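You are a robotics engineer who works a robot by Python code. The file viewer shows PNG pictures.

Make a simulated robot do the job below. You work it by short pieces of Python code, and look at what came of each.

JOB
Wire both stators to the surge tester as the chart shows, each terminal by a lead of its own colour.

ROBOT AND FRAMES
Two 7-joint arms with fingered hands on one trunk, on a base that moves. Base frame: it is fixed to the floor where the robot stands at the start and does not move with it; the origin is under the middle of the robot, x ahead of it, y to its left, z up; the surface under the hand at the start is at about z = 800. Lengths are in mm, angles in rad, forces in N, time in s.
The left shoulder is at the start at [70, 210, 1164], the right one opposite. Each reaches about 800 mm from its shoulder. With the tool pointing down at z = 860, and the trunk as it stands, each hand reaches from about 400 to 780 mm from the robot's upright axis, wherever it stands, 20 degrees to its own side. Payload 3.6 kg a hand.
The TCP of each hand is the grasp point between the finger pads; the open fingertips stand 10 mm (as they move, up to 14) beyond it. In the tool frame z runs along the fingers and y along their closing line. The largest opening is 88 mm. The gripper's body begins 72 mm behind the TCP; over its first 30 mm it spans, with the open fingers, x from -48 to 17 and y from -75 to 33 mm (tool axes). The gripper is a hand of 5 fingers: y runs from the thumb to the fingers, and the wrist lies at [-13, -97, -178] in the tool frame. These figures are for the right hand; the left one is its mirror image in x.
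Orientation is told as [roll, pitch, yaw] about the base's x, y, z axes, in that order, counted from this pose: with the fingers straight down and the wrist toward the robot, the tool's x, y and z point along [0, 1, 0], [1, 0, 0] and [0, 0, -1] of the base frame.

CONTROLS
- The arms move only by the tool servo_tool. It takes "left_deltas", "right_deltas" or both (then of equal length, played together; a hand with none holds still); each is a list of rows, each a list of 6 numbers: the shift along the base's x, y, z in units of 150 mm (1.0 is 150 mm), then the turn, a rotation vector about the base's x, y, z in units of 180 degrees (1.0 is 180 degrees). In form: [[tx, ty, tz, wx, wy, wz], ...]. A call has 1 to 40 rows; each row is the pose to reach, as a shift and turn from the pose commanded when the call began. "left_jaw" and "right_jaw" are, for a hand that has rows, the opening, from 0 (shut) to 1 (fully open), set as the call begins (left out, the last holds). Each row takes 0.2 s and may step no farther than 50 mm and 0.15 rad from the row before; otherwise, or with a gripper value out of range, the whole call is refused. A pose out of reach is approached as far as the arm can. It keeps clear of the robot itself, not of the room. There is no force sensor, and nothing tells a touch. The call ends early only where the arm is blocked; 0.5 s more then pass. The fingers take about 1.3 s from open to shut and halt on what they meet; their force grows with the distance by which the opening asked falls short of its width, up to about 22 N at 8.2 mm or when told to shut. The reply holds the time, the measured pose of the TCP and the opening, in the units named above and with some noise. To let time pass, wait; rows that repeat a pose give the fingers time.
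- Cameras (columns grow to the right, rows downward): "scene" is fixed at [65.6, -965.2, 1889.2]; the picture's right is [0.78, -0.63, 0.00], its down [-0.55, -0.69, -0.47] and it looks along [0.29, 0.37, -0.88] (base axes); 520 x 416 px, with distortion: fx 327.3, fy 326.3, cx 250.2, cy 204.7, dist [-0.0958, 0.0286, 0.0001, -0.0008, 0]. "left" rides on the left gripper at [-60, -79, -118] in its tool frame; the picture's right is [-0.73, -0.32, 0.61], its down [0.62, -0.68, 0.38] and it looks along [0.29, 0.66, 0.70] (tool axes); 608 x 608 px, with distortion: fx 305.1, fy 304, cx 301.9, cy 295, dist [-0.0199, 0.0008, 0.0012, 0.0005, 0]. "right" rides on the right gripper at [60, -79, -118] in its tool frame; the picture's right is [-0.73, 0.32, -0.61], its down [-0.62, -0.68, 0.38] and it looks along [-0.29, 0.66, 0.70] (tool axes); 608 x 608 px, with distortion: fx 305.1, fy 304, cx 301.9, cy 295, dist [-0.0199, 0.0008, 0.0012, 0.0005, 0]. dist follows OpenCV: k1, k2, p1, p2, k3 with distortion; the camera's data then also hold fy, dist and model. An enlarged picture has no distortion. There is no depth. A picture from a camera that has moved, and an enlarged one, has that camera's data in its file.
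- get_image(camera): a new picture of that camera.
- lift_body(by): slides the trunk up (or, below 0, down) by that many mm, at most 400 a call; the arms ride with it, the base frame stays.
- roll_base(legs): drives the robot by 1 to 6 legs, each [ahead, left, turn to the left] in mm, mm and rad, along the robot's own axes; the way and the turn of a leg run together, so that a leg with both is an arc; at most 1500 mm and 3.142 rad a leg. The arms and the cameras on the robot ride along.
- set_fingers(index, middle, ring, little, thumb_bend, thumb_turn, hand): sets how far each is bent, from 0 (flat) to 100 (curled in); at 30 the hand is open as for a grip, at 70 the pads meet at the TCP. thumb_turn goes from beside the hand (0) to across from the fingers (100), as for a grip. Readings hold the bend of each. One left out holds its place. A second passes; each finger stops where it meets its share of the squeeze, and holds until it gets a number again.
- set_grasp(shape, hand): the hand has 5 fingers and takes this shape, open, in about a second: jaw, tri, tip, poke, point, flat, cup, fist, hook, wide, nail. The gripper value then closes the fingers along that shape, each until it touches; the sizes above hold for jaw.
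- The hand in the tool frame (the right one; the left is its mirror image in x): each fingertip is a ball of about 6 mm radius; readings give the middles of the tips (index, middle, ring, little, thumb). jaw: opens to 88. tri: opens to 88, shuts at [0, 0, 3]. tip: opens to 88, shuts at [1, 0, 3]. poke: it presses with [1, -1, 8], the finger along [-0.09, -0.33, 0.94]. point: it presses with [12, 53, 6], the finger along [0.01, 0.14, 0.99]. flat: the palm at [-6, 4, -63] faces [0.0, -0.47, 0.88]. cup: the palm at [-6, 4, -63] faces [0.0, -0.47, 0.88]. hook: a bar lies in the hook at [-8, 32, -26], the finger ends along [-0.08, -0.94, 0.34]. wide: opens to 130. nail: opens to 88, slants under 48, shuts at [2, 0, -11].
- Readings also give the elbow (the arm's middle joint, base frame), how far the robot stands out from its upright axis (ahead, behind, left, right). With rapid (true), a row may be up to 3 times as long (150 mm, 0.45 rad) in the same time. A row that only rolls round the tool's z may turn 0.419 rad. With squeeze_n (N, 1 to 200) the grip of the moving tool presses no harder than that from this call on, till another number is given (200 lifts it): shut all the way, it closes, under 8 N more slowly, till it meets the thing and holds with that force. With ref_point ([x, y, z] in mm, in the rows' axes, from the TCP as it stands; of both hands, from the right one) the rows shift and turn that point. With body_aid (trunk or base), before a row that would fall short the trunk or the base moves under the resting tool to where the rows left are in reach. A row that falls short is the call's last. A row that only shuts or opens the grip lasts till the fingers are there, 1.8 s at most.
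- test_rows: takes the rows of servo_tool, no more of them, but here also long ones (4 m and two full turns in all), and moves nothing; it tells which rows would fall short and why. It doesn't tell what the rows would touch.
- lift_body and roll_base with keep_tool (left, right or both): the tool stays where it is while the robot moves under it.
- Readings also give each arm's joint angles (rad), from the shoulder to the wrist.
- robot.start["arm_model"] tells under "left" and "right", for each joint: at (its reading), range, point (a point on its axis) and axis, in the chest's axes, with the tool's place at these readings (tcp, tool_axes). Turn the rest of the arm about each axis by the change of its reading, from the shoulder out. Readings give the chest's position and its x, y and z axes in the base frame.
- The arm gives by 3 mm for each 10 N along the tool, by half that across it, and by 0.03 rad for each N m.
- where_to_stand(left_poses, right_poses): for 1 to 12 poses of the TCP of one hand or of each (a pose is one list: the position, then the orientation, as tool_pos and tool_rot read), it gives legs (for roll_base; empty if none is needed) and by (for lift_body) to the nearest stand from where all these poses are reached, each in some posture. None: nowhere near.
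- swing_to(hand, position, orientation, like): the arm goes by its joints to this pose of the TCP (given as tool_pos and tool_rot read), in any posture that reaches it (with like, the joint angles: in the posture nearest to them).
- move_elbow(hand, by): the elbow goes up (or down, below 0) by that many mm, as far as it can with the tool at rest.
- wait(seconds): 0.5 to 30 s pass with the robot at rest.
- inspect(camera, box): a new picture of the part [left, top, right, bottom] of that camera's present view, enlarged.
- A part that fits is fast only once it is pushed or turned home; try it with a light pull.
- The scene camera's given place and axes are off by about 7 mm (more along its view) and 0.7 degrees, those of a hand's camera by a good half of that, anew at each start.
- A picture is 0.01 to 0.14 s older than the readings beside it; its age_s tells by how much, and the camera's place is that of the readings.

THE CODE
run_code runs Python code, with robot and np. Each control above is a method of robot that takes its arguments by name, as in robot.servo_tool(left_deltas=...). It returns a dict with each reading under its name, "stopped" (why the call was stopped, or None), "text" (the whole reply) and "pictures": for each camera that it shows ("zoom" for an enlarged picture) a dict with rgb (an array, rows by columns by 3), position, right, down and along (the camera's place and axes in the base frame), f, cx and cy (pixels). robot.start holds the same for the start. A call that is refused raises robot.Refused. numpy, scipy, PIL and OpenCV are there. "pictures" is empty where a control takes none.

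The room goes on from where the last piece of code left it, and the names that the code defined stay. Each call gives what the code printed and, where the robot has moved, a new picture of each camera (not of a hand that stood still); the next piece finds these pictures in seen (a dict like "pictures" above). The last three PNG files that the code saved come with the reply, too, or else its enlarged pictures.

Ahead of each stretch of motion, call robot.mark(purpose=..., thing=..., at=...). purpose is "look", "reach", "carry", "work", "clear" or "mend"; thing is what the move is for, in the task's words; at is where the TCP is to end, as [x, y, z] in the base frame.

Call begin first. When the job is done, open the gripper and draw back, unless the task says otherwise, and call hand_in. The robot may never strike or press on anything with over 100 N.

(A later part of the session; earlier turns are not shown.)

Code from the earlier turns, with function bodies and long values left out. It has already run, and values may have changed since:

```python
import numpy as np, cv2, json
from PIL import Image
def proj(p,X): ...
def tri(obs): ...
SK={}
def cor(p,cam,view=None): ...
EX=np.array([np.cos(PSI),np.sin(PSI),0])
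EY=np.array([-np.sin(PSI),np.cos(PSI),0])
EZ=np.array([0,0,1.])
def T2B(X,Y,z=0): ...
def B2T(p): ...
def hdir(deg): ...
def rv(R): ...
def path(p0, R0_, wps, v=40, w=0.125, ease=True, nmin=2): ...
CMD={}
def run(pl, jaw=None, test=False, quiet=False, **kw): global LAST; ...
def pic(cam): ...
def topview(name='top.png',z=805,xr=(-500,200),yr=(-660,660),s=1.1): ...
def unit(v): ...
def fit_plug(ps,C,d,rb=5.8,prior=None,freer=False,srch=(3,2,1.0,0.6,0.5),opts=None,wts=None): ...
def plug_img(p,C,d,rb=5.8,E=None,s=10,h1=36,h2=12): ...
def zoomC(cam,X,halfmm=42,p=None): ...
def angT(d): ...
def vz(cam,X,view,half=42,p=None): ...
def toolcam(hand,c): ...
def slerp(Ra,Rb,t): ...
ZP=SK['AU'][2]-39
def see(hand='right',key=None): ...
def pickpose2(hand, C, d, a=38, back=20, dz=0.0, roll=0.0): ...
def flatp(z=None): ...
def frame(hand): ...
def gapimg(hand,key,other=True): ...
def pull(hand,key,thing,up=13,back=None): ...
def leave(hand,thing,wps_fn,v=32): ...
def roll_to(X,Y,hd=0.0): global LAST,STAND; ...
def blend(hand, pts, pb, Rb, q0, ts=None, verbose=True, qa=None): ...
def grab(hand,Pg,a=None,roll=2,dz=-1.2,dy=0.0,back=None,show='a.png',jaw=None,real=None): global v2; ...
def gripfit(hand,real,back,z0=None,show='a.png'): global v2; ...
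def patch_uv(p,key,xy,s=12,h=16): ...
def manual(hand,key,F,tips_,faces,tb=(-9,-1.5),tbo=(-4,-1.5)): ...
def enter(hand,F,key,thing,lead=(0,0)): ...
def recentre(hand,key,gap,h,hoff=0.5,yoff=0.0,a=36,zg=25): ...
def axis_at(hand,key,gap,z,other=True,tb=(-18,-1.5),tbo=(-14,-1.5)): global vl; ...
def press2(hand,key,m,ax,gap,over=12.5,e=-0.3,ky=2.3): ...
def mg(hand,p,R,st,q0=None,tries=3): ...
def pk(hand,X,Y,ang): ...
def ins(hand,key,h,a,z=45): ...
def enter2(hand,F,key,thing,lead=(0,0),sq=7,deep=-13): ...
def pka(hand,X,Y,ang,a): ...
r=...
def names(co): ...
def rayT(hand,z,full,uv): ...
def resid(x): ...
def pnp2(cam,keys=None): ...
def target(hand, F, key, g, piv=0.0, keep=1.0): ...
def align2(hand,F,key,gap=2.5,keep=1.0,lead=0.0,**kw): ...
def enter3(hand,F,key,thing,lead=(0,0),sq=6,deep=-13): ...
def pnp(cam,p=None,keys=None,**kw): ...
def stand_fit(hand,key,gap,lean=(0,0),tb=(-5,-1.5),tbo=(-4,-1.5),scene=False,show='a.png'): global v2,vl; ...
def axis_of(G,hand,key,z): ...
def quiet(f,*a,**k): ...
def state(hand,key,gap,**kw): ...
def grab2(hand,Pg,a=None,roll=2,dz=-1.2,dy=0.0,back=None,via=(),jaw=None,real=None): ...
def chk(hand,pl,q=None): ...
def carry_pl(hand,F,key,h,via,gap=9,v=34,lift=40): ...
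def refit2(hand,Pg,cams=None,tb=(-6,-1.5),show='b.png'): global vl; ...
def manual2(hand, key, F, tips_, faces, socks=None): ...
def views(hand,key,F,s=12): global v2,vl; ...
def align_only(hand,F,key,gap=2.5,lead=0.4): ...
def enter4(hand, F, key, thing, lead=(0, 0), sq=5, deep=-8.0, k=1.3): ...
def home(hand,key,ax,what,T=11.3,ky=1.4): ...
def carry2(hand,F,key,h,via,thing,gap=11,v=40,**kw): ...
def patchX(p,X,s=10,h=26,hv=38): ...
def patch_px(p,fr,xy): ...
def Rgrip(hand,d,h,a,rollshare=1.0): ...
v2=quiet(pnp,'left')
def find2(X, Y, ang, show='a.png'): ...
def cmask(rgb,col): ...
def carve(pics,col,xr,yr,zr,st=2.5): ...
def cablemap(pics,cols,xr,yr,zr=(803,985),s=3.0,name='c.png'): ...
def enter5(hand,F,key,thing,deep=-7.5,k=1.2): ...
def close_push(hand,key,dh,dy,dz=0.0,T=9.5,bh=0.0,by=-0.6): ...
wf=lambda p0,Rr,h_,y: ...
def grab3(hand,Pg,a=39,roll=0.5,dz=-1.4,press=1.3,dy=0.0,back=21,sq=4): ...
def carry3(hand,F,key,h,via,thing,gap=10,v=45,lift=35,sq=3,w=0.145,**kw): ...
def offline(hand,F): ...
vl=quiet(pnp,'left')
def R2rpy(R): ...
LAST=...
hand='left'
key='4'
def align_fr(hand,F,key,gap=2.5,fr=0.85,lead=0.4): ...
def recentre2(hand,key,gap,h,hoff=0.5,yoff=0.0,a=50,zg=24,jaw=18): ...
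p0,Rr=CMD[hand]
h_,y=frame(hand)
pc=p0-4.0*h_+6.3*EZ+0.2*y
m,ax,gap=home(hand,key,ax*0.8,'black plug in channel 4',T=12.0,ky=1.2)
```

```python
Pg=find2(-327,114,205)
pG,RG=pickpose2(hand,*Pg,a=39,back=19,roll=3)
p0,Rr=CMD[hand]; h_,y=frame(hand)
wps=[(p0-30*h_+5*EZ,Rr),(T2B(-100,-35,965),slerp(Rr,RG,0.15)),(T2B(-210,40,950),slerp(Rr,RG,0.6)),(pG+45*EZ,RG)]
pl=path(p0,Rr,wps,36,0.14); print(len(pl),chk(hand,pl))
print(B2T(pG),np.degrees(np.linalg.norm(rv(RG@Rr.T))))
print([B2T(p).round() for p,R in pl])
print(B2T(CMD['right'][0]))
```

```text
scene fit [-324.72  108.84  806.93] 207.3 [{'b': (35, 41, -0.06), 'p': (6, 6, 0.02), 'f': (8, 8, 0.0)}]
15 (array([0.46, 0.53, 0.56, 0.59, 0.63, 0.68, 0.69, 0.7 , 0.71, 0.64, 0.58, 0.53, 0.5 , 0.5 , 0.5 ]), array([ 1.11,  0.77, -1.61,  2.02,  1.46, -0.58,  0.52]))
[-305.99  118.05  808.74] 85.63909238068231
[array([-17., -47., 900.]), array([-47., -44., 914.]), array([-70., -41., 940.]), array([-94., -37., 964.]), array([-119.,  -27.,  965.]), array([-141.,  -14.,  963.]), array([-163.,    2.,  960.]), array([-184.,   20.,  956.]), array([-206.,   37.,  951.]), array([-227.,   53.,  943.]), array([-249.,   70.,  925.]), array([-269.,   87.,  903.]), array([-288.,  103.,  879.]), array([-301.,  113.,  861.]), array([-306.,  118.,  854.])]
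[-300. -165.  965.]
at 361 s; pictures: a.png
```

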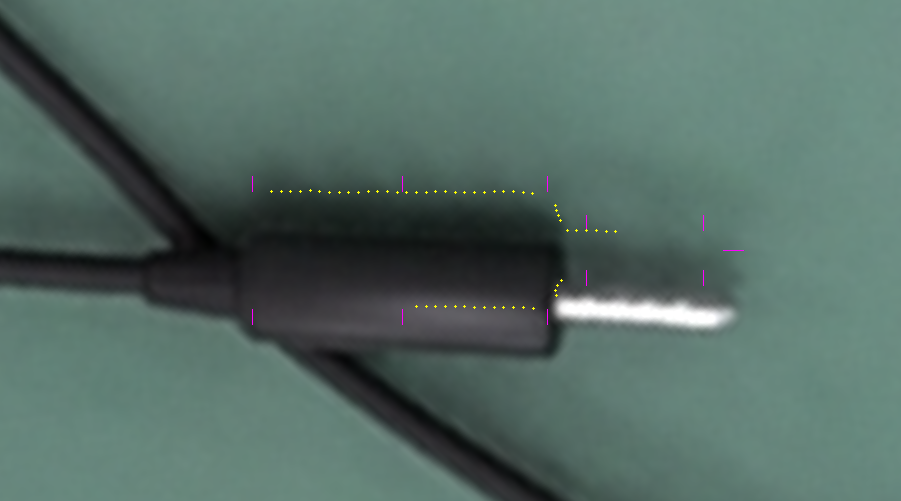

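```python
C0=T2B(-327.6,113.8,ZP); d0=hdir(204.5); zs=zoomC('scene',C0-10*d0)
Fs=fit_plug([zs],C0,d0,rb=5.88,prior=flatp(),srch=(1.0,.8,.6)); print(B2T(Fs['C']),angT(Fs['d']),Fs['info'])
Image.fromarray(plug_img(zs,Fs['C'],Fs['d'],5.9,Fs['E'][0],h1=45,h2=25)).save('a.png')
Pg=(Fs['C'],Fs['d'])
```

```text
[-327.45  113.96  806.93] 204.4073013304592 [{'b': (24, 25, -0.01), 'p': (19, 28, -0.22), 'f': (8, 8, 0.01), 't': (3, 3, -0.01)}]
at 361 s; pictures: a.png
```

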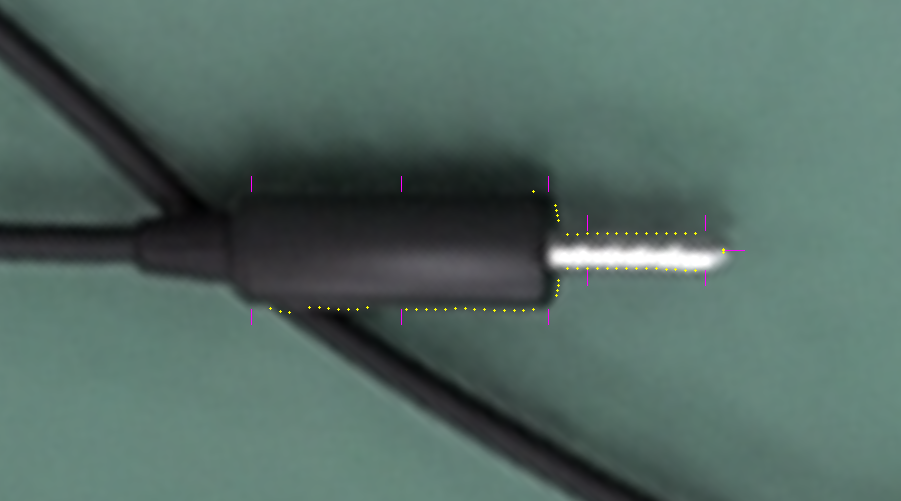

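```python
pG,RG=pickpose2(hand,*Pg,a=39,back=19,roll=3)
quiet(leave,hand,'black plug in channel 4',lambda p0,Rr,h_,y:[(T2B(-85,-38,970),slerp(Rr,RG,0.15)),(T2B(-210,40,955),slerp(Rr,RG,0.6)),(pG+45*EZ,RG)],v=36)
robot.mark(purpose='reach',thing='free plug of the black lead from stator A terminal N',at=pG.round().tolist())
Pg2=refit2(hand,Pg,cams=['right'])
```

```text
16 rows: every row is in reach
left t=365.5 T [-309.73  123.9   856.  ] err(T) [-1.45  1.67  2.27] rot err mrad [2.54 1.   6.86] w 19.5 q [ 1.38  0.76 -1.92  2.03  1.65 -0.4   0.42] elb [-245.  526. 1105.] 
left489 ['5', '9', '10', '8', 'BU', 'BV', 'BW', 'BE'] mean off [ 1.97 -0.43  0.  ]
  pnp shift T [-0.41 -1.09 -0.07] rot [ 0.5   0.83 -1.61] res 0.04
left490 ['5', '9', '10', '8', 'BU', 'BV', 'BW', 'BE'] mean off [ 0.02 -0.06  0.  ]
  pnp shift T [-0.2   0.03  0.14] rot [0.24 0.06 0.25] res 0.08
right491 ['AU', 'AV', 'AN', 'AE', '2', '7', '8', '3', '4', '9', '5', '10'] mean off [-0.81  0.43  0.  ]
  pnp shift T [-0.04 -0.17  0.2 ] rot [-0.51 -0.94 -0.67] res 0.11
fit [-327.43  113.84  806.74] 204.7 pitch -0.1 [{'b': (3, 7, 0.16), 'p': (11, 28, -0.32), 'f': (4, 8, 0.45)}, {'b': (49, 56, 0.08), 'p': (15, 28, -0.16), 'f': (8, 8, -0.02)}]
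at 365 s; pictures: scene, left, b.png
```

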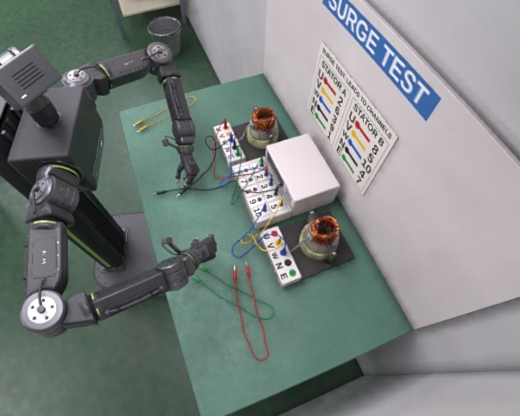

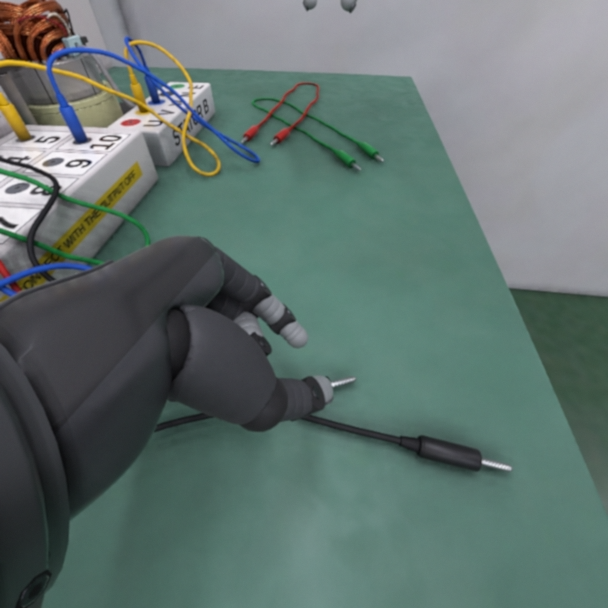

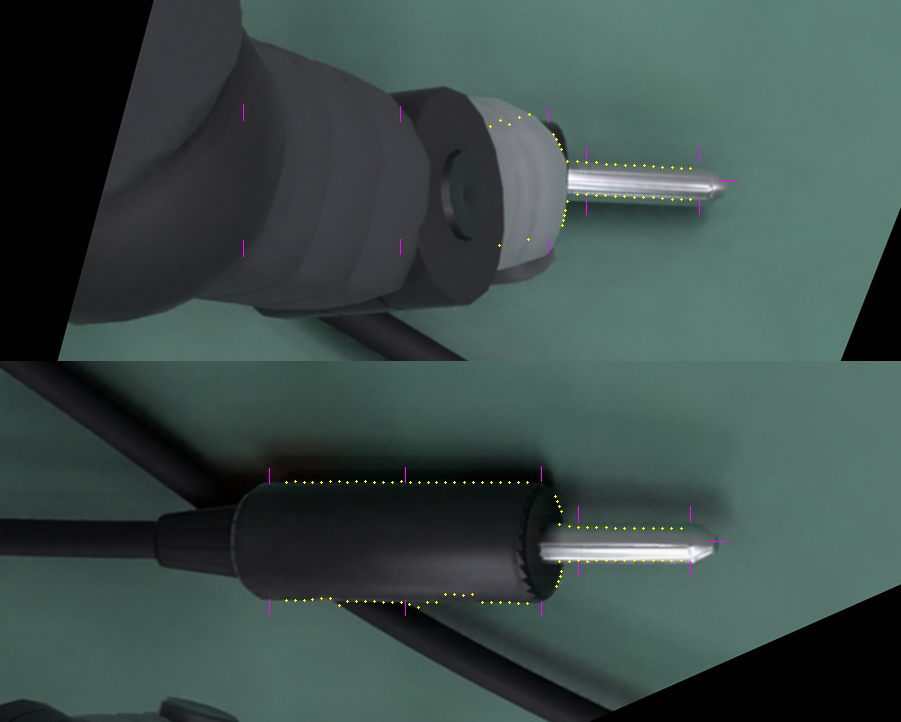

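```python
C,d=Pg2; n=np.cross(EZ,d)
def flat_img(p,z,s=10):
    ts=np.arange(-55,25,1/s); ls=np.arange(-30,30,1/s)
    T_,L_=np.meshgrid(ts,ls); P=C[None,None]*[1,1,0]+T_[...,None]*unit(d*[1,1,0])+(-L_[...,None])*n+z*EZ
    uv=proj(p,P.reshape(-1,3)).reshape(*T_.shape,2).astype(np.float32)
    im=cv2.remap(p['rgb'],uv[...,0],uv[...,1],cv2.INTER_LINEAR); im=np.clip(im.astype(float)*1.6,0,255).astype(np.uint8)
    f=lambda t,l:(int((t+55)*s),int((l+30)*s))
    cv2.rectangle(im,f(-32,-6),f(0,6),(255,255,0),1)
    for t in (-25,-20,-15,-10):
        for l in (-12,12): cv2.circle(im,f(t,l),2,(255,0,255),-1)
    return im
zr_=vz('right',C-15*d,vl,45); zs=zoomC('scene',C-15*d)
Image.fromarray(np.vstack([flat_img(zr_,803),flat_img(zs,803)])).save('a.png'); print(n@EY, RG[:,1]@n)
```

```text
-0.9084218623276277 0.99861297745099
at 365 s; pictures: a.png
```

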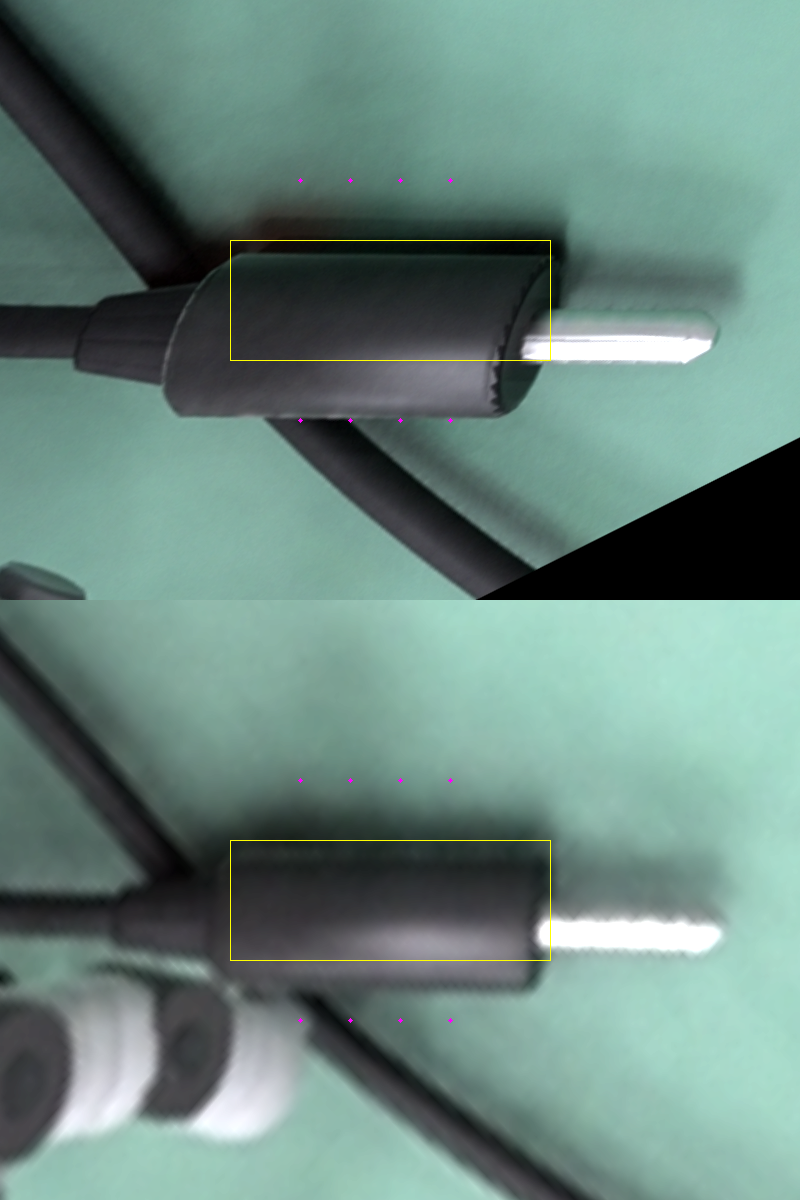

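```python
F=grab3(hand,Pg2,a=39,roll=2,dz=-1.4,press=0.5,dy=0.6,back=16.5)
```

```text
left t=367.0 T [-307.17  120.52  809.4 ] err(T) [ 3.17 -0.12  2.2 ] rot err mrad [-5.    8.93 -0.29] w 18.8 q [ 1.25  0.71 -1.91  1.91  1.72 -0.34  0.24] elb [-251.  520. 1072.] 
  open tips [-0.2, 15.1, 3.3] [-2.2, -17.8, 3.4]
left t=368.4 T [-306.65  118.9   808.3 ] err(T) [ 3.69 -1.74  1.6 ] rot err mrad [-5.24 10.92 -0.22] w 3.9 q [ 1.25  0.71 -1.91  1.9   1.72 -0.34  0.24] elb [-251.  518. 1071.] 
  shut tips [-1.1, 7.6, 3.9] [-3.1, -12.6, 3.0]
left492 ['9', '10'] mean off [0.22 1.73 0.  ]
  pnp shift T [-0.28 -0.03  0.37] rot [ 0.62 -0.66 -2.16] res 0.03
in hand C [-12.93  -1.51  18.55] d [-0.767, -0.043, 0.64] a 39.8 skew -2.5 tip [-26.74  -2.28  30.06] [{'b': (18, 19, 0.07), 'p': (12, 28, -0.3), 'f': (8, 8, 0.01), 't': (0, 3, -0.77)}]
  grip 19.7 behind the face, off the line 3.8 axis z 803.4
at 368 s; pictures: scene, left, a.png
```

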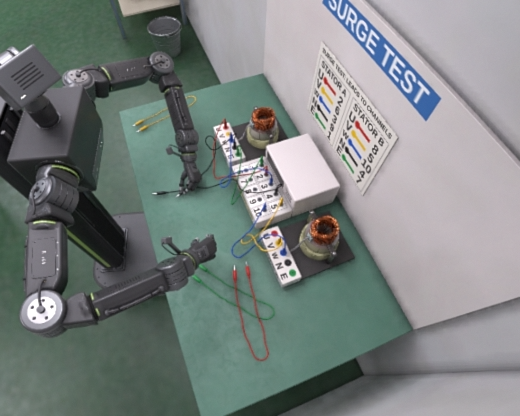

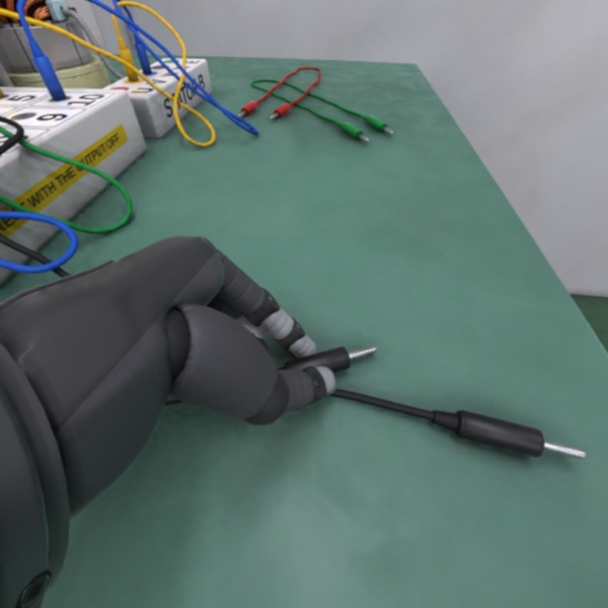

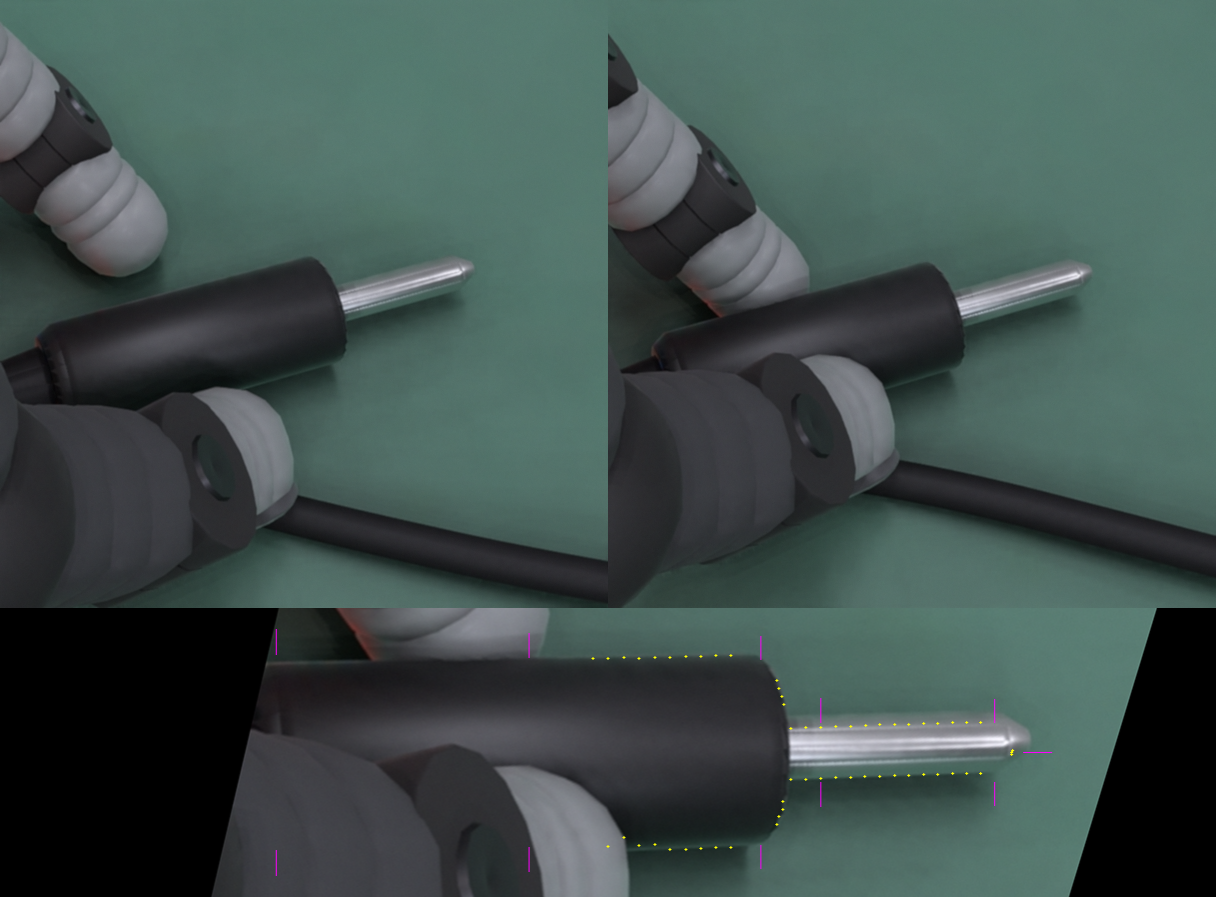

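```python
p=pic(hand); c=cor(p,hand,v2); pt,Rt=toolcam(hand,c)
vl=pnp('right')
ps=[vz(hand,Pg2[0]-6*Pg2[1],v2,40),vz('right',Pg2[0]-8*Pg2[1],vl,35)]
G=fit_plug(ps,*Pg2,rb=5.9,opts=[dict(tb=(-10,-1.5),tip=True),dict(tb=(-9,-1.5),tip=True)],srch=(2,1.5,1.2,.8,.6))
print(B2T(G['C']),angT(G['d']),np.degrees(G['d'][2]),G['info'])
G.update(Ct=Rt.T@(G['C']-pt),dt=Rt.T@G['d']); print(G['Ct'],G['dt']); offline(hand,G)
for i in (0,4): print(B2T(pt+Rt@np.array(LAST[hand+'_fingertips'][i])))
Image.fromarray(np.vstack([plug_img(q,G['C'],G['d'],5.9,E,h1=45,h2=18) for q,E in zip(ps,G['E'])])).save('b.png')
```

```text
right493 ['AU', 'AV', 'AN', 'AE', '2', '7', '8', '3', '4', '9', '5', '10'] mean off [-2.16 -1.01  0.  ]
  pnp shift T [-0.29  0.74  0.31] rot [-0.13 -2.11 -0.37] res 0.08
[-328.32  112.55  807.03] 204.75911800652895 -1.315888474068949 [{'b': (12, 17, -0.03), 'p': (24, 28, -0.02), 'f': (8, 8, -0.02), 't': (0, 3, -0.54)}, {'b': (14, 16, 0.09), 'p': (15, 28, -0.12), 'f': (0, 7, 0.97), 't': (0, 3, 0.98)}]
[-14.12  -3.34  14.69] [-0.76  0.01  0.65]
  grip 18.1 behind the face, off the line -0.1
[-308.39  109.6   806.81]
[-317.62  127.51  809.43]
at 368 s; pictures: b.png
```

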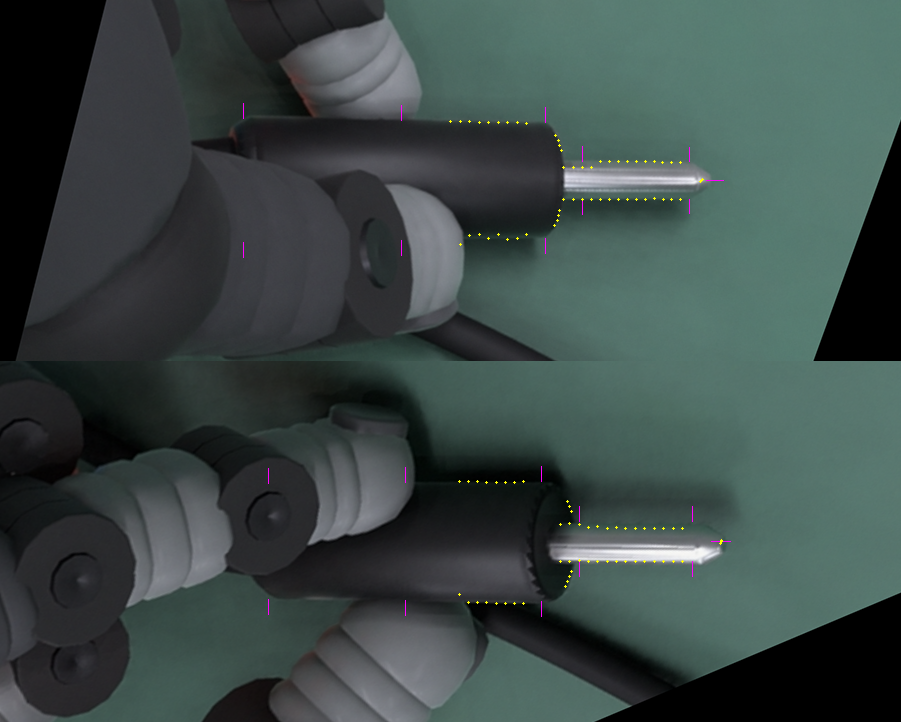

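```python
F=G; key='9'
a1=zoomC('scene',SK['9']+20*EZ+30*EY-30*EX,halfmm=150)['rgb']; a2=vz('right',SK['9']+20*EZ+30*EY-30*EX,vl,150)['rgb']
print(a1.shape,a2.shape)
Image.fromarray(np.hstack([cv2.resize(a1,(700,700)),cv2.resize(a2,(700,700))])).save('a.png')
for h in (-8,-15,-22):
    pl=carry_pl(hand,F,key,h,[(T2B(-215,30,930),0.5),((-45,5,30),0.92)],gap=11,v=42,lift=35); print(h,len(pl),chk(hand,pl))
print([B2T(p).round() for p,R in pl])
```

```text
(417, 520, 3) (608, 608, 3)
-8 16 (array([0.59, 0.54, 0.46, 0.43, 0.44, 0.49, 0.55, 0.61, 0.67, 0.65, 0.64, 0.63, 0.6 , 0.57, 0.55, 0.55]), array([ 1.3 ,  0.14, -1.59,  1.31,  0.52, -0.67, -0.11]))
-15 16 (array([0.59, 0.54, 0.46, 0.44, 0.45, 0.49, 0.56, 0.62, 0.67, 0.7 , 0.7 , 0.67, 0.64, 0.61, 0.59, 0.58]), array([ 1.29,  0.18, -1.56,  1.31,  0.68, -0.56, -0.34]))
-22 16 (array([0.59, 0.54, 0.47, 0.44, 0.46, 0.5 , 0.57, 0.63, 0.68, 0.74, 0.75, 0.7 , 0.67, 0.64, 0.62, 0.6 ]), array([ 1.29,  0.2 , -1.55,  1.28,  0.92, -0.48, -0.64]))
[array([-310.,  121.,  813.]), array([-310.,  121.,  833.]), array([-308.,  118.,  860.]), array([-297.,  108.,  880.]), array([-282.,   92.,  898.]), array([-263.,   74.,  911.]), array([-242.,   55.,  922.]), array([-223.,   37.,  928.]), array([-205.,   21.,  932.]), array([-187.,    5.,  935.]), array([-169.,  -12.,  937.]), array([-149.,  -27.,  939.]), array([-127.,  -40.,  940.]), array([-98., -49., 936.]), array([-75., -51., 918.]), array([-65., -52., 910.])]
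at 368 s; pictures: a.png
```

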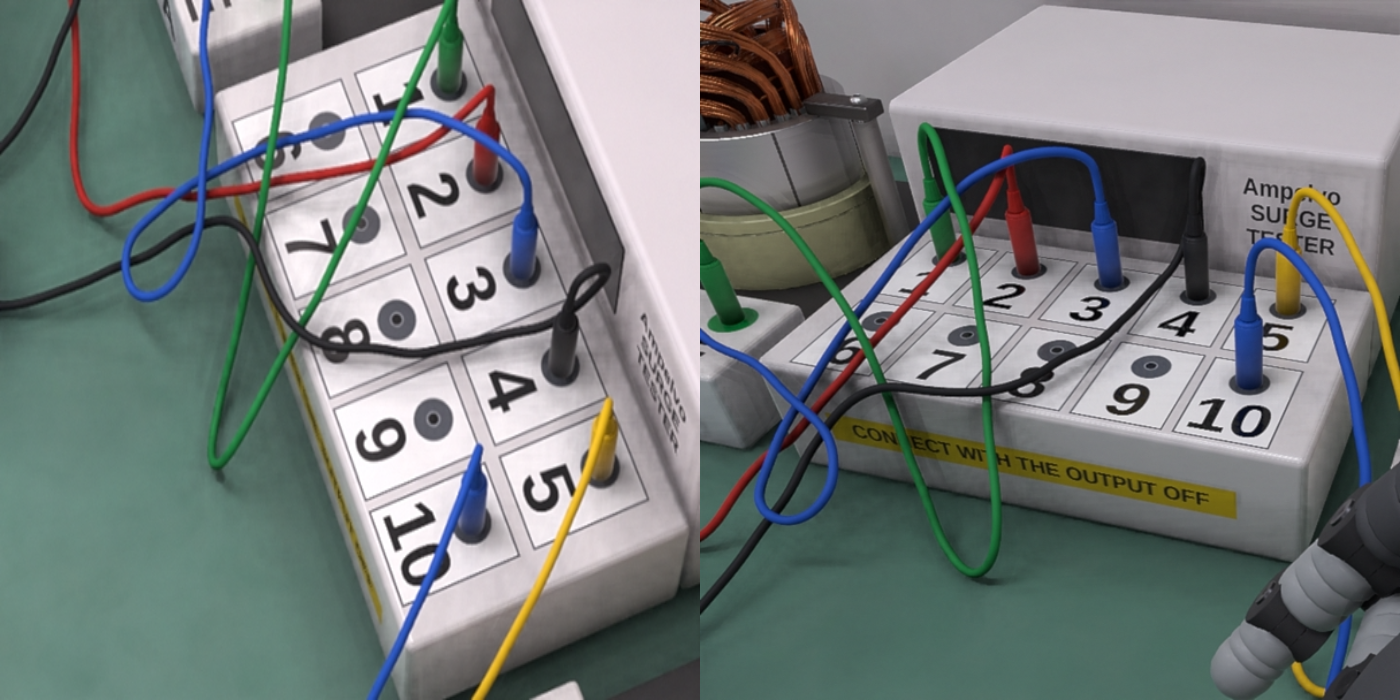

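```python
F1=carry3(hand,F,key,-10,[(T2B(-215,20,925),0.5),((-45,0,24),0.92)],'black plug from stator A terminal N to channel 9',sq=4,gap=11,v=44)
```

```text
[0.55 0.47 0.44 0.46 0.52 0.6  0.67 0.67 0.66 0.63 0.59 0.57 0.56 0.56]
14 rows: every row is in reach
left t=372.6 T [-61.78 -51.98 906.1 ] err(T) [ 3.08  0.31 -4.08] rot err mrad [ 6.29  9.52 -2.62] w 2.7 q [ 1.57  0.1  -2.    1.3   0.55 -0.46  0.28] elb [-226.  330. 1146.] 
  tips [-1.1, 7.6, 3.9] [-1.2, -11.6, 2.6]
left494 ['9', '10', '8', '7', 'BU', 'BV'] mean off [ 2.48 -2.06  0.  ]
  pnp shift T [-0.98 -0.74 -1.05] rot [-0.53  2.88 -0.01] res 0.15
left495 ['9', '10', '5', '8', '3', '7', 'BU', 'BV'] mean off [-0.03 -0.02  0.  ]
  pnp shift T [-0.28 -0.15  0.19] rot [0.63 0.21 1.44] res 0.08
right496 ['9', '8', '10', '4', '5', '7', 'AU', 'AE'] mean off [0.76 0.51 0.  ]
  pnp shift T [-0.22  0.4  -0.17] rot [-0.28  0.59 -1.8 ] res 0.03
in hand [-17.04  -5.69   9.51] a 34.8 skew -5.7 [{'b': (10, 12, 0.05), 'p': (12, 25, 0.01), 'f': (8, 8, 0.0)}, {'b': (4, 9, -0.04), 'p': (9, 12, 0.16), 't': (0, 1, -0.92)}]
TIP-SOCKET X -3.47 Y 5.40 z 9.10 | lean X -4.9 Y 7.2 deg | face gap 26.89
  grip 17.9 behind the face, off the line -4.2
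at 375 s; pictures: scene, left, a.png
```

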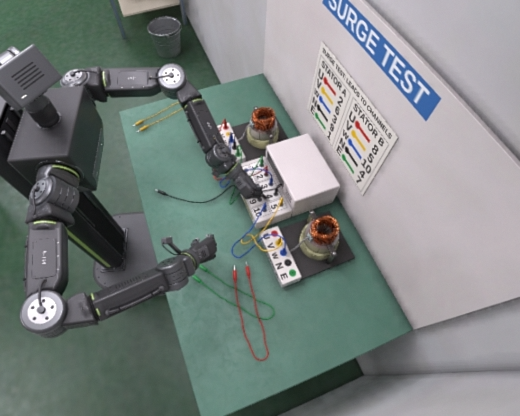

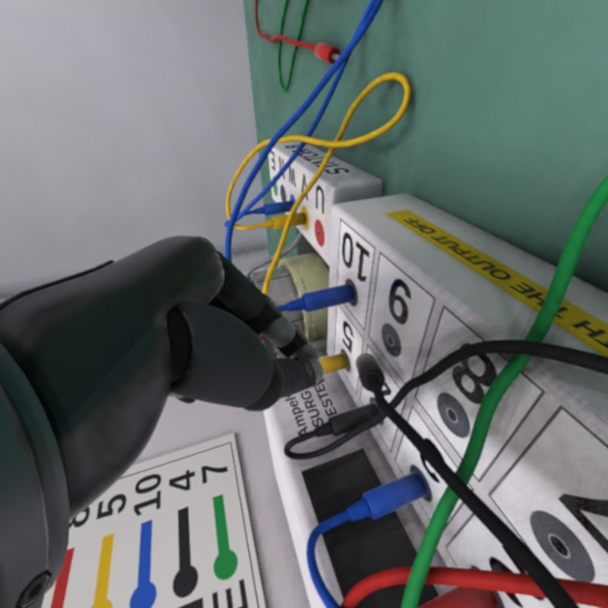

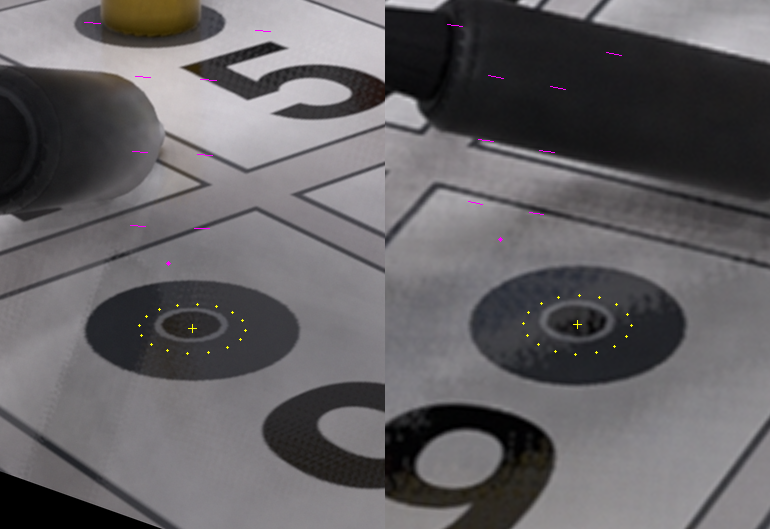

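```python
r=robot.get_image(camera='left'); print(r['left_fingertips'], r.get('left_opening'), [k for k in r.keys()])
a0=r['pictures']['left']['rgb']
a1=zoomC('scene',SK['9']+20*EZ+30*EY-30*EX,halfmm=150)['rgb']; a2=vz('right',SK['9']+10*EZ+20*EY-20*EX,vl,110)['rgb']
Image.fromarray(np.hstack([cv2.resize(a1,(760,608)),a2])).save('a.png'); Image.fromarray(a0).save('b.png')
```

```text
Traceback (most recent call last):
  File "code232", line 1, in <module>
    r=robot.get_image(camera='left'); print(r['left_fingertips'], r.get('left_opening'), [k for k in r.keys()])
                                            ~^^^^^^^^^^^^^^^^^^^
KeyError: 'left_fingertips'
at 375 s; pictures: none, as the robot has not moved
```

```python
r=robot.get_image(camera='left'); print([k for k in r.keys()])
a0=r['pictures']['left']['rgb']
a1=zoomC('scene',SK['9']+20*EZ+30*EY-30*EX,halfmm=150)['rgb']; a2=vz('right',SK['9']+10*EZ+20*EY-20*EX,vl,110)['rgb']
Image.fromarray(np.hstack([cv2.resize(a1,(760,608)),a2])).save('a.png'); Image.fromarray(a0).save('b.png')
```

```text
['stopped', 'text', 'taken', 'pictures']
at 375 s; pictures: a.png, b.png
```

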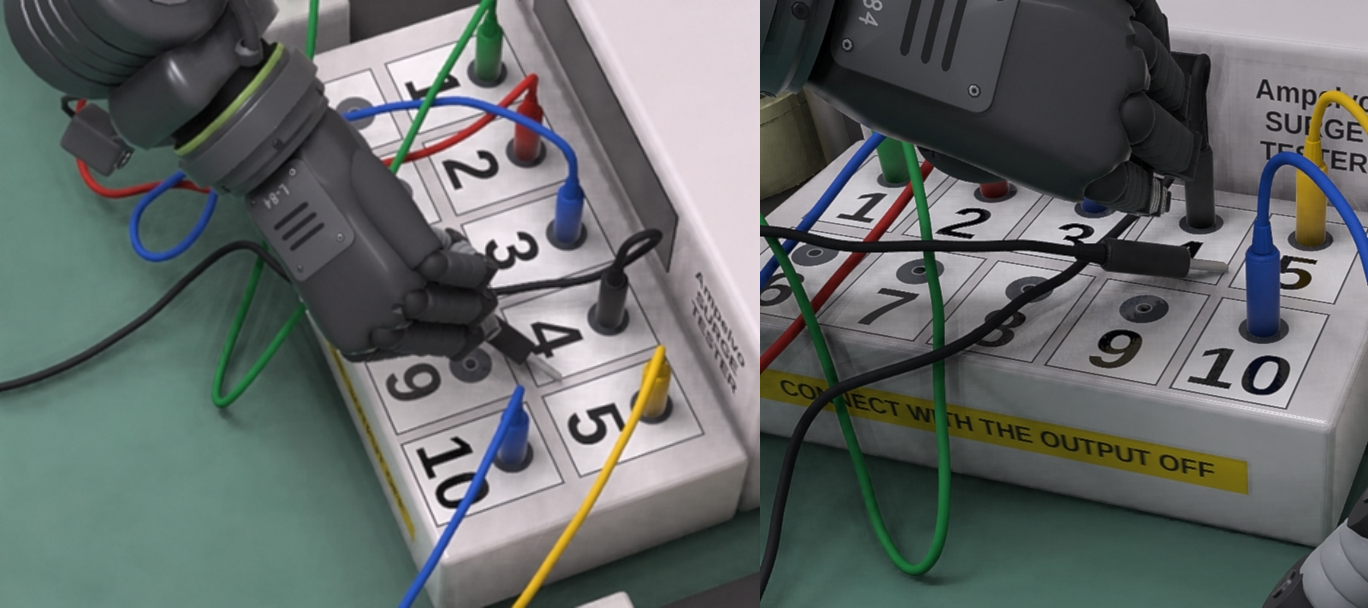

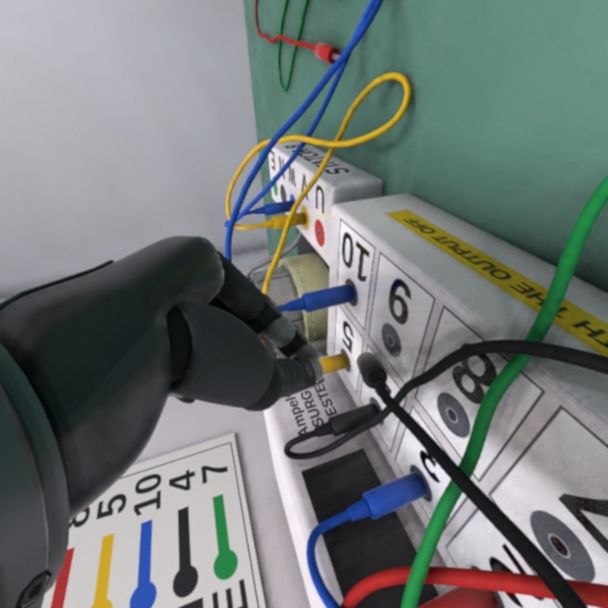

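```python
a2=vz('right',T2B(-100,170,860),vl,200)['rgb']; a3=vz('right',T2B(-100,250,860),vl,110)['rgb']
Image.fromarray(np.hstack([a2,a3])).save('a.png')
a1=zoomC('scene',T2B(-110,220,860),halfmm=170)['rgb']; Image.fromarray(cv2.resize(a1,(1040,834),interpolation=cv2.INTER_CUBIC)).save('b.png')
Image.fromarray(robot.get_image(camera='right')['pictures']['right']['rgb']).save('c.png')
```

```text
at 375 s; pictures: a.png, b.png, c.png
```

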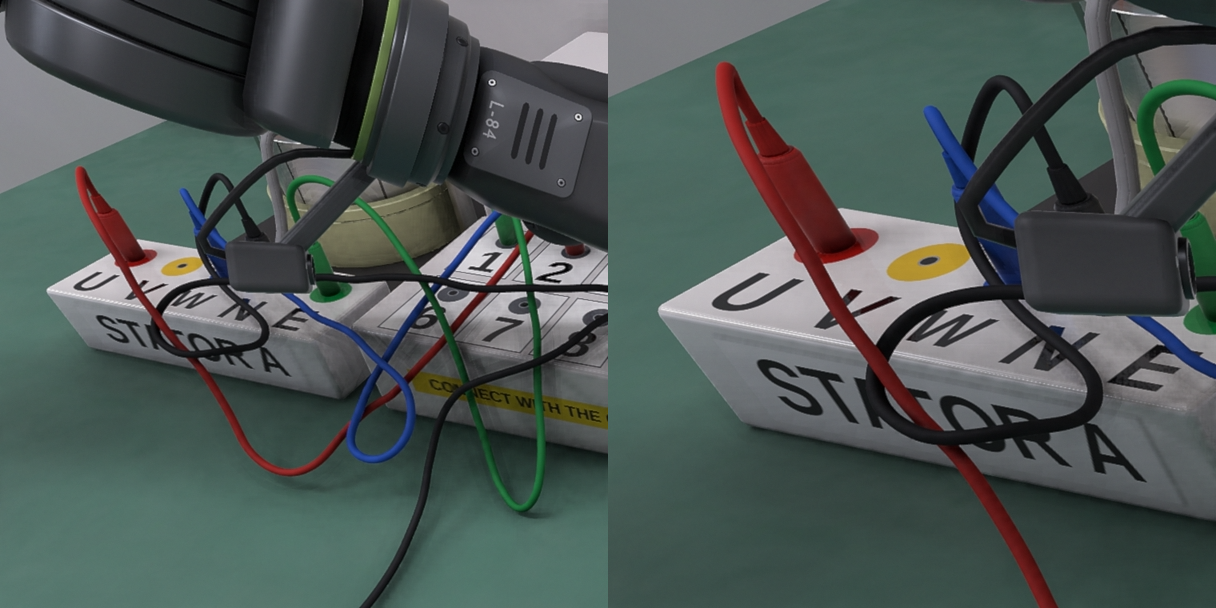

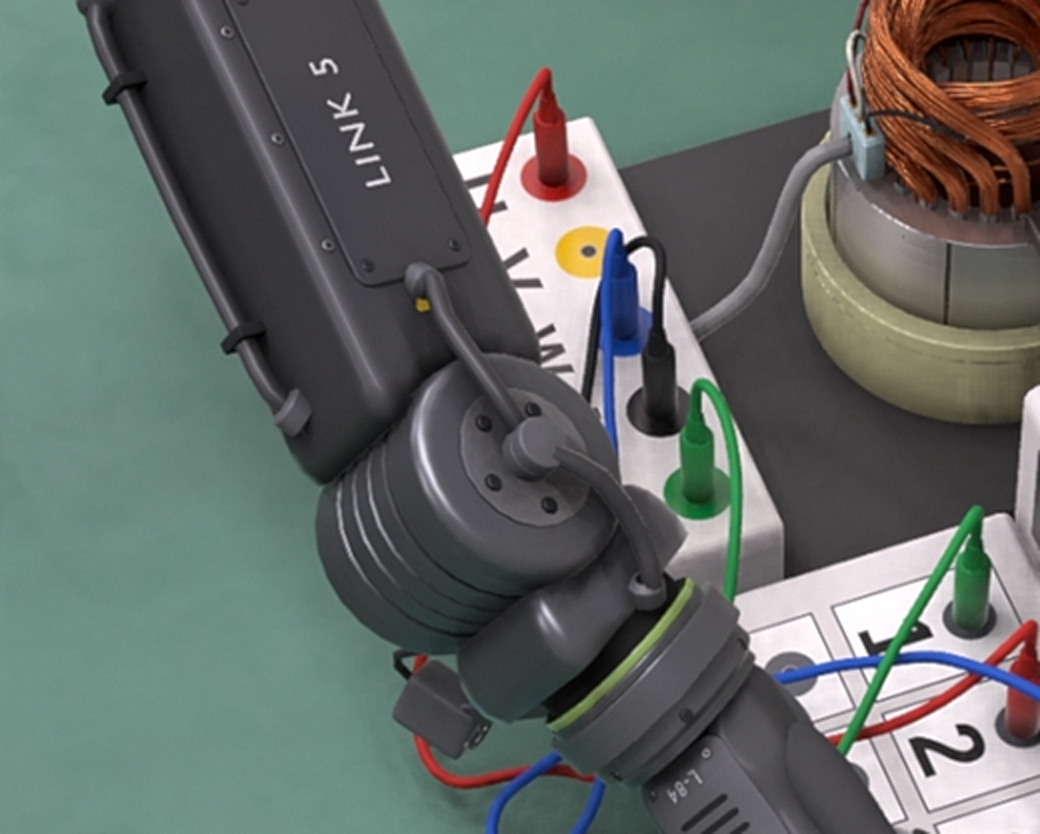

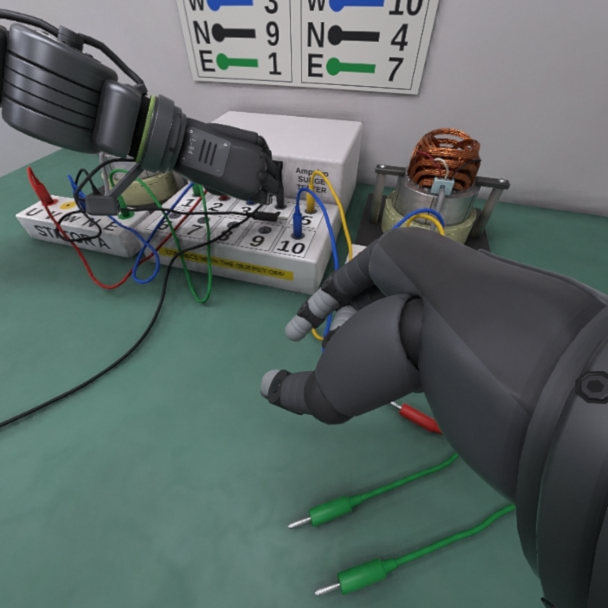

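```python
ctr=T2B(-58,-50,880)
pR=vz('right',ctr,vl,50); pS=zoomC('scene',ctr,50); pL=vz('left',ctr,v2,35)
print(pR['rgb'].shape,pS['rgb'].shape,pL['rgb'].shape, B2T(pL['position']),B2T(pR['position']))
Image.fromarray(pR['rgb']).save('a.png'); Image.fromarray(pS['rgb']).save('b.png'); Image.fromarray(pL['rgb']).save('c.png')
```

```text
(608, 608, 3) (417, 520, 3) (608, 608, 3) [-176.05   45.38  939.08] [-381.58 -193.7  1092.15]
at 375 s; pictures: a.png, b.png, c.png
```

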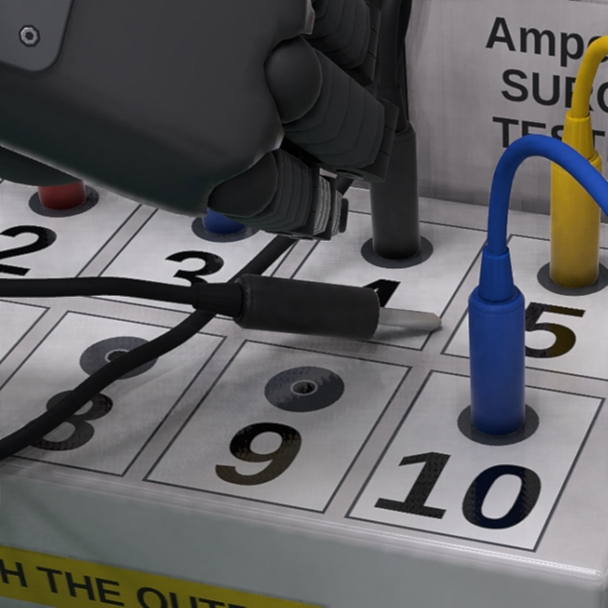

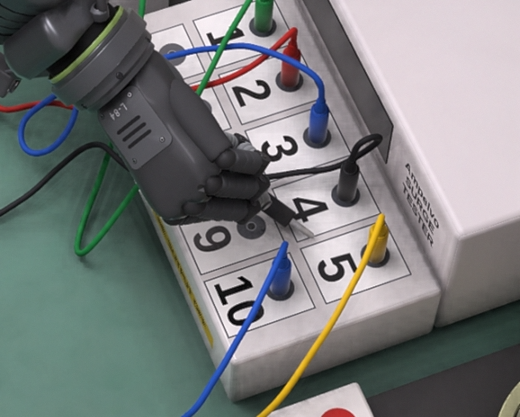

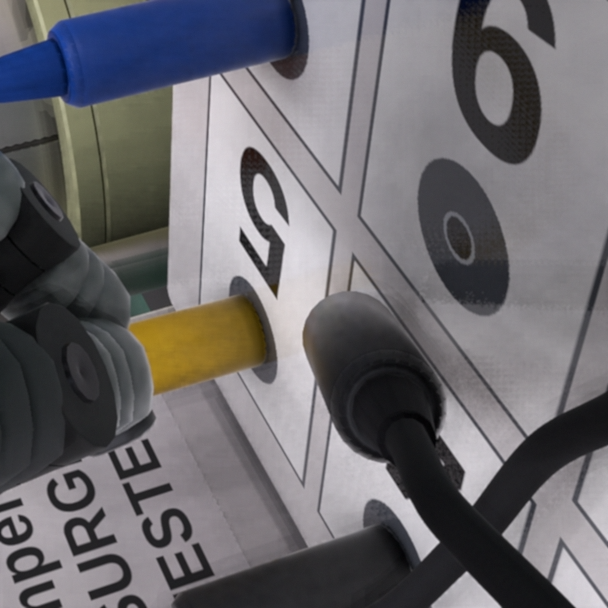

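```python
Tp,r1=tri([(pR,np.array([441.,323])),(pS,np.array([312.,235]))]); Tl,r2=tri([(pR,np.array([192.,295])),(pL,np.array([408.,434]))])
print(B2T(Tp),r1,B2T(Tl),r2,np.linalg.norm(Tp-Tl))
d=unit(Tp-Tl); C=Tp-18*d
pS2=zoomC('scene',C-5*d,25); pR2=vz('right',C-10*d,vl,40); pL2=vz('left',C-15*d,v2,25)
G=fit_plug([pR2,pS2,pL2],C,d,rb=5.9,opts=[dict(tip=True),dict(tb=(-14,-1.5),tip=False),dict(tb=(-28,-4),pin=(30,29),tip=False)],srch=(2,1.5,1.0,.7,.5))
print(B2T(G['C']),angT(G['d']),np.degrees(np.arcsin(G['d'][2])),G['info'])
Image.fromarray(np.vstack([plug_img(q,G['C'],G['d'],5.9,E,h1=45,h2=15) for q,E in zip([pR2,pS2,pL2],G['E'])])).save('a.png')
```

```text
[-29.93 -70.77 862.72] [np.float64(0.80931429370176), np.float64(0.8093142937017561)] [-64.62 -25.85 882.09] [np.float64(0.27565352950216754), np.float64(0.2756535295021007)] 59.97123178784241
[-39.84 -57.5  868.24] 307.40700020075667 -19.006598015830953 [{'b': (52, 56, -0.0), 'p': (27, 28, 0.04), 'f': (4, 8, 0.15), 't': (0, 3, 0.42)}, {'b': (26, 26, -0.06), 'p': (21, 23, 0.01), 'f': (4, 4, -0.18)}, {'b': (40, 50, -0.01), 'f': (0, 8, 0.52)}]
at 375 s; pictures: a.png
```

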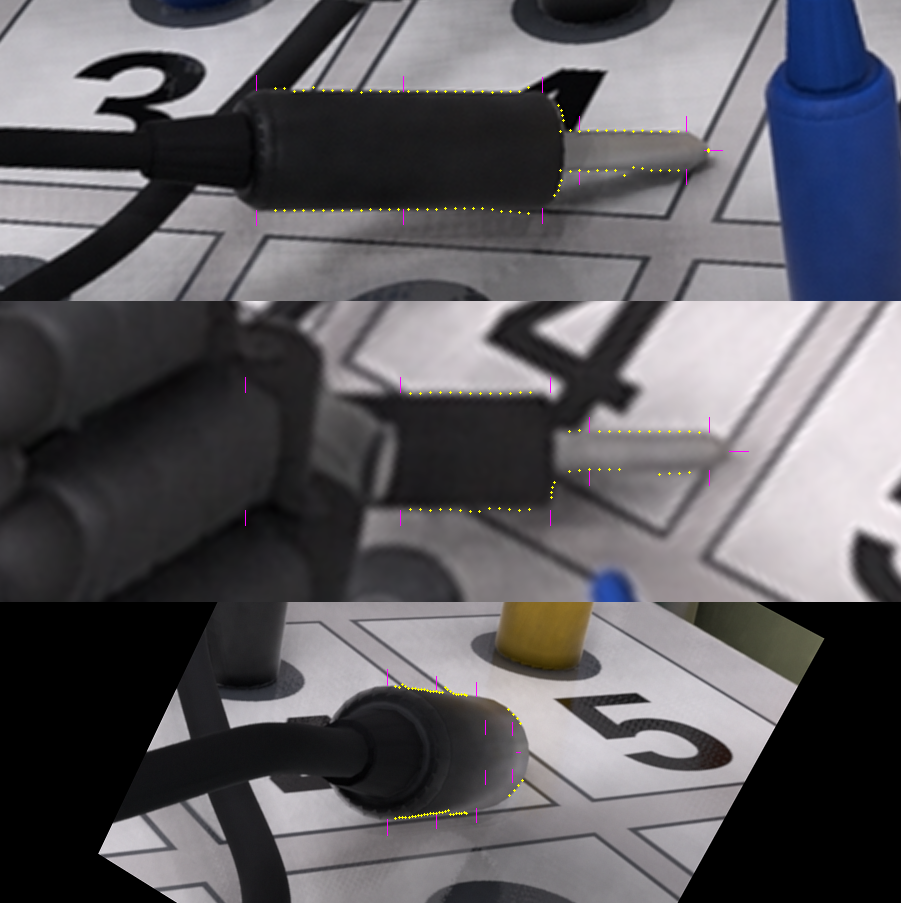

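```python
Pq=(G['C'],G['d'])
ctr=T2B(-60,0,885)
pR=vz('right',ctr,vl,85); pL=vz('left',ctr,v2,95); pS=zoomC('scene',ctr,90)
Image.fromarray(pR['rgb']).save('a.png'); Image.fromarray(pL['rgb']).save('b.png'); Image.fromarray(cv2.resize(pS['rgb'],None,fx=2,fy=2,interpolation=cv2.INTER_CUBIC)).save('c.png')
```

```text
at 375 s; pictures: a.png, b.png, c.png
```

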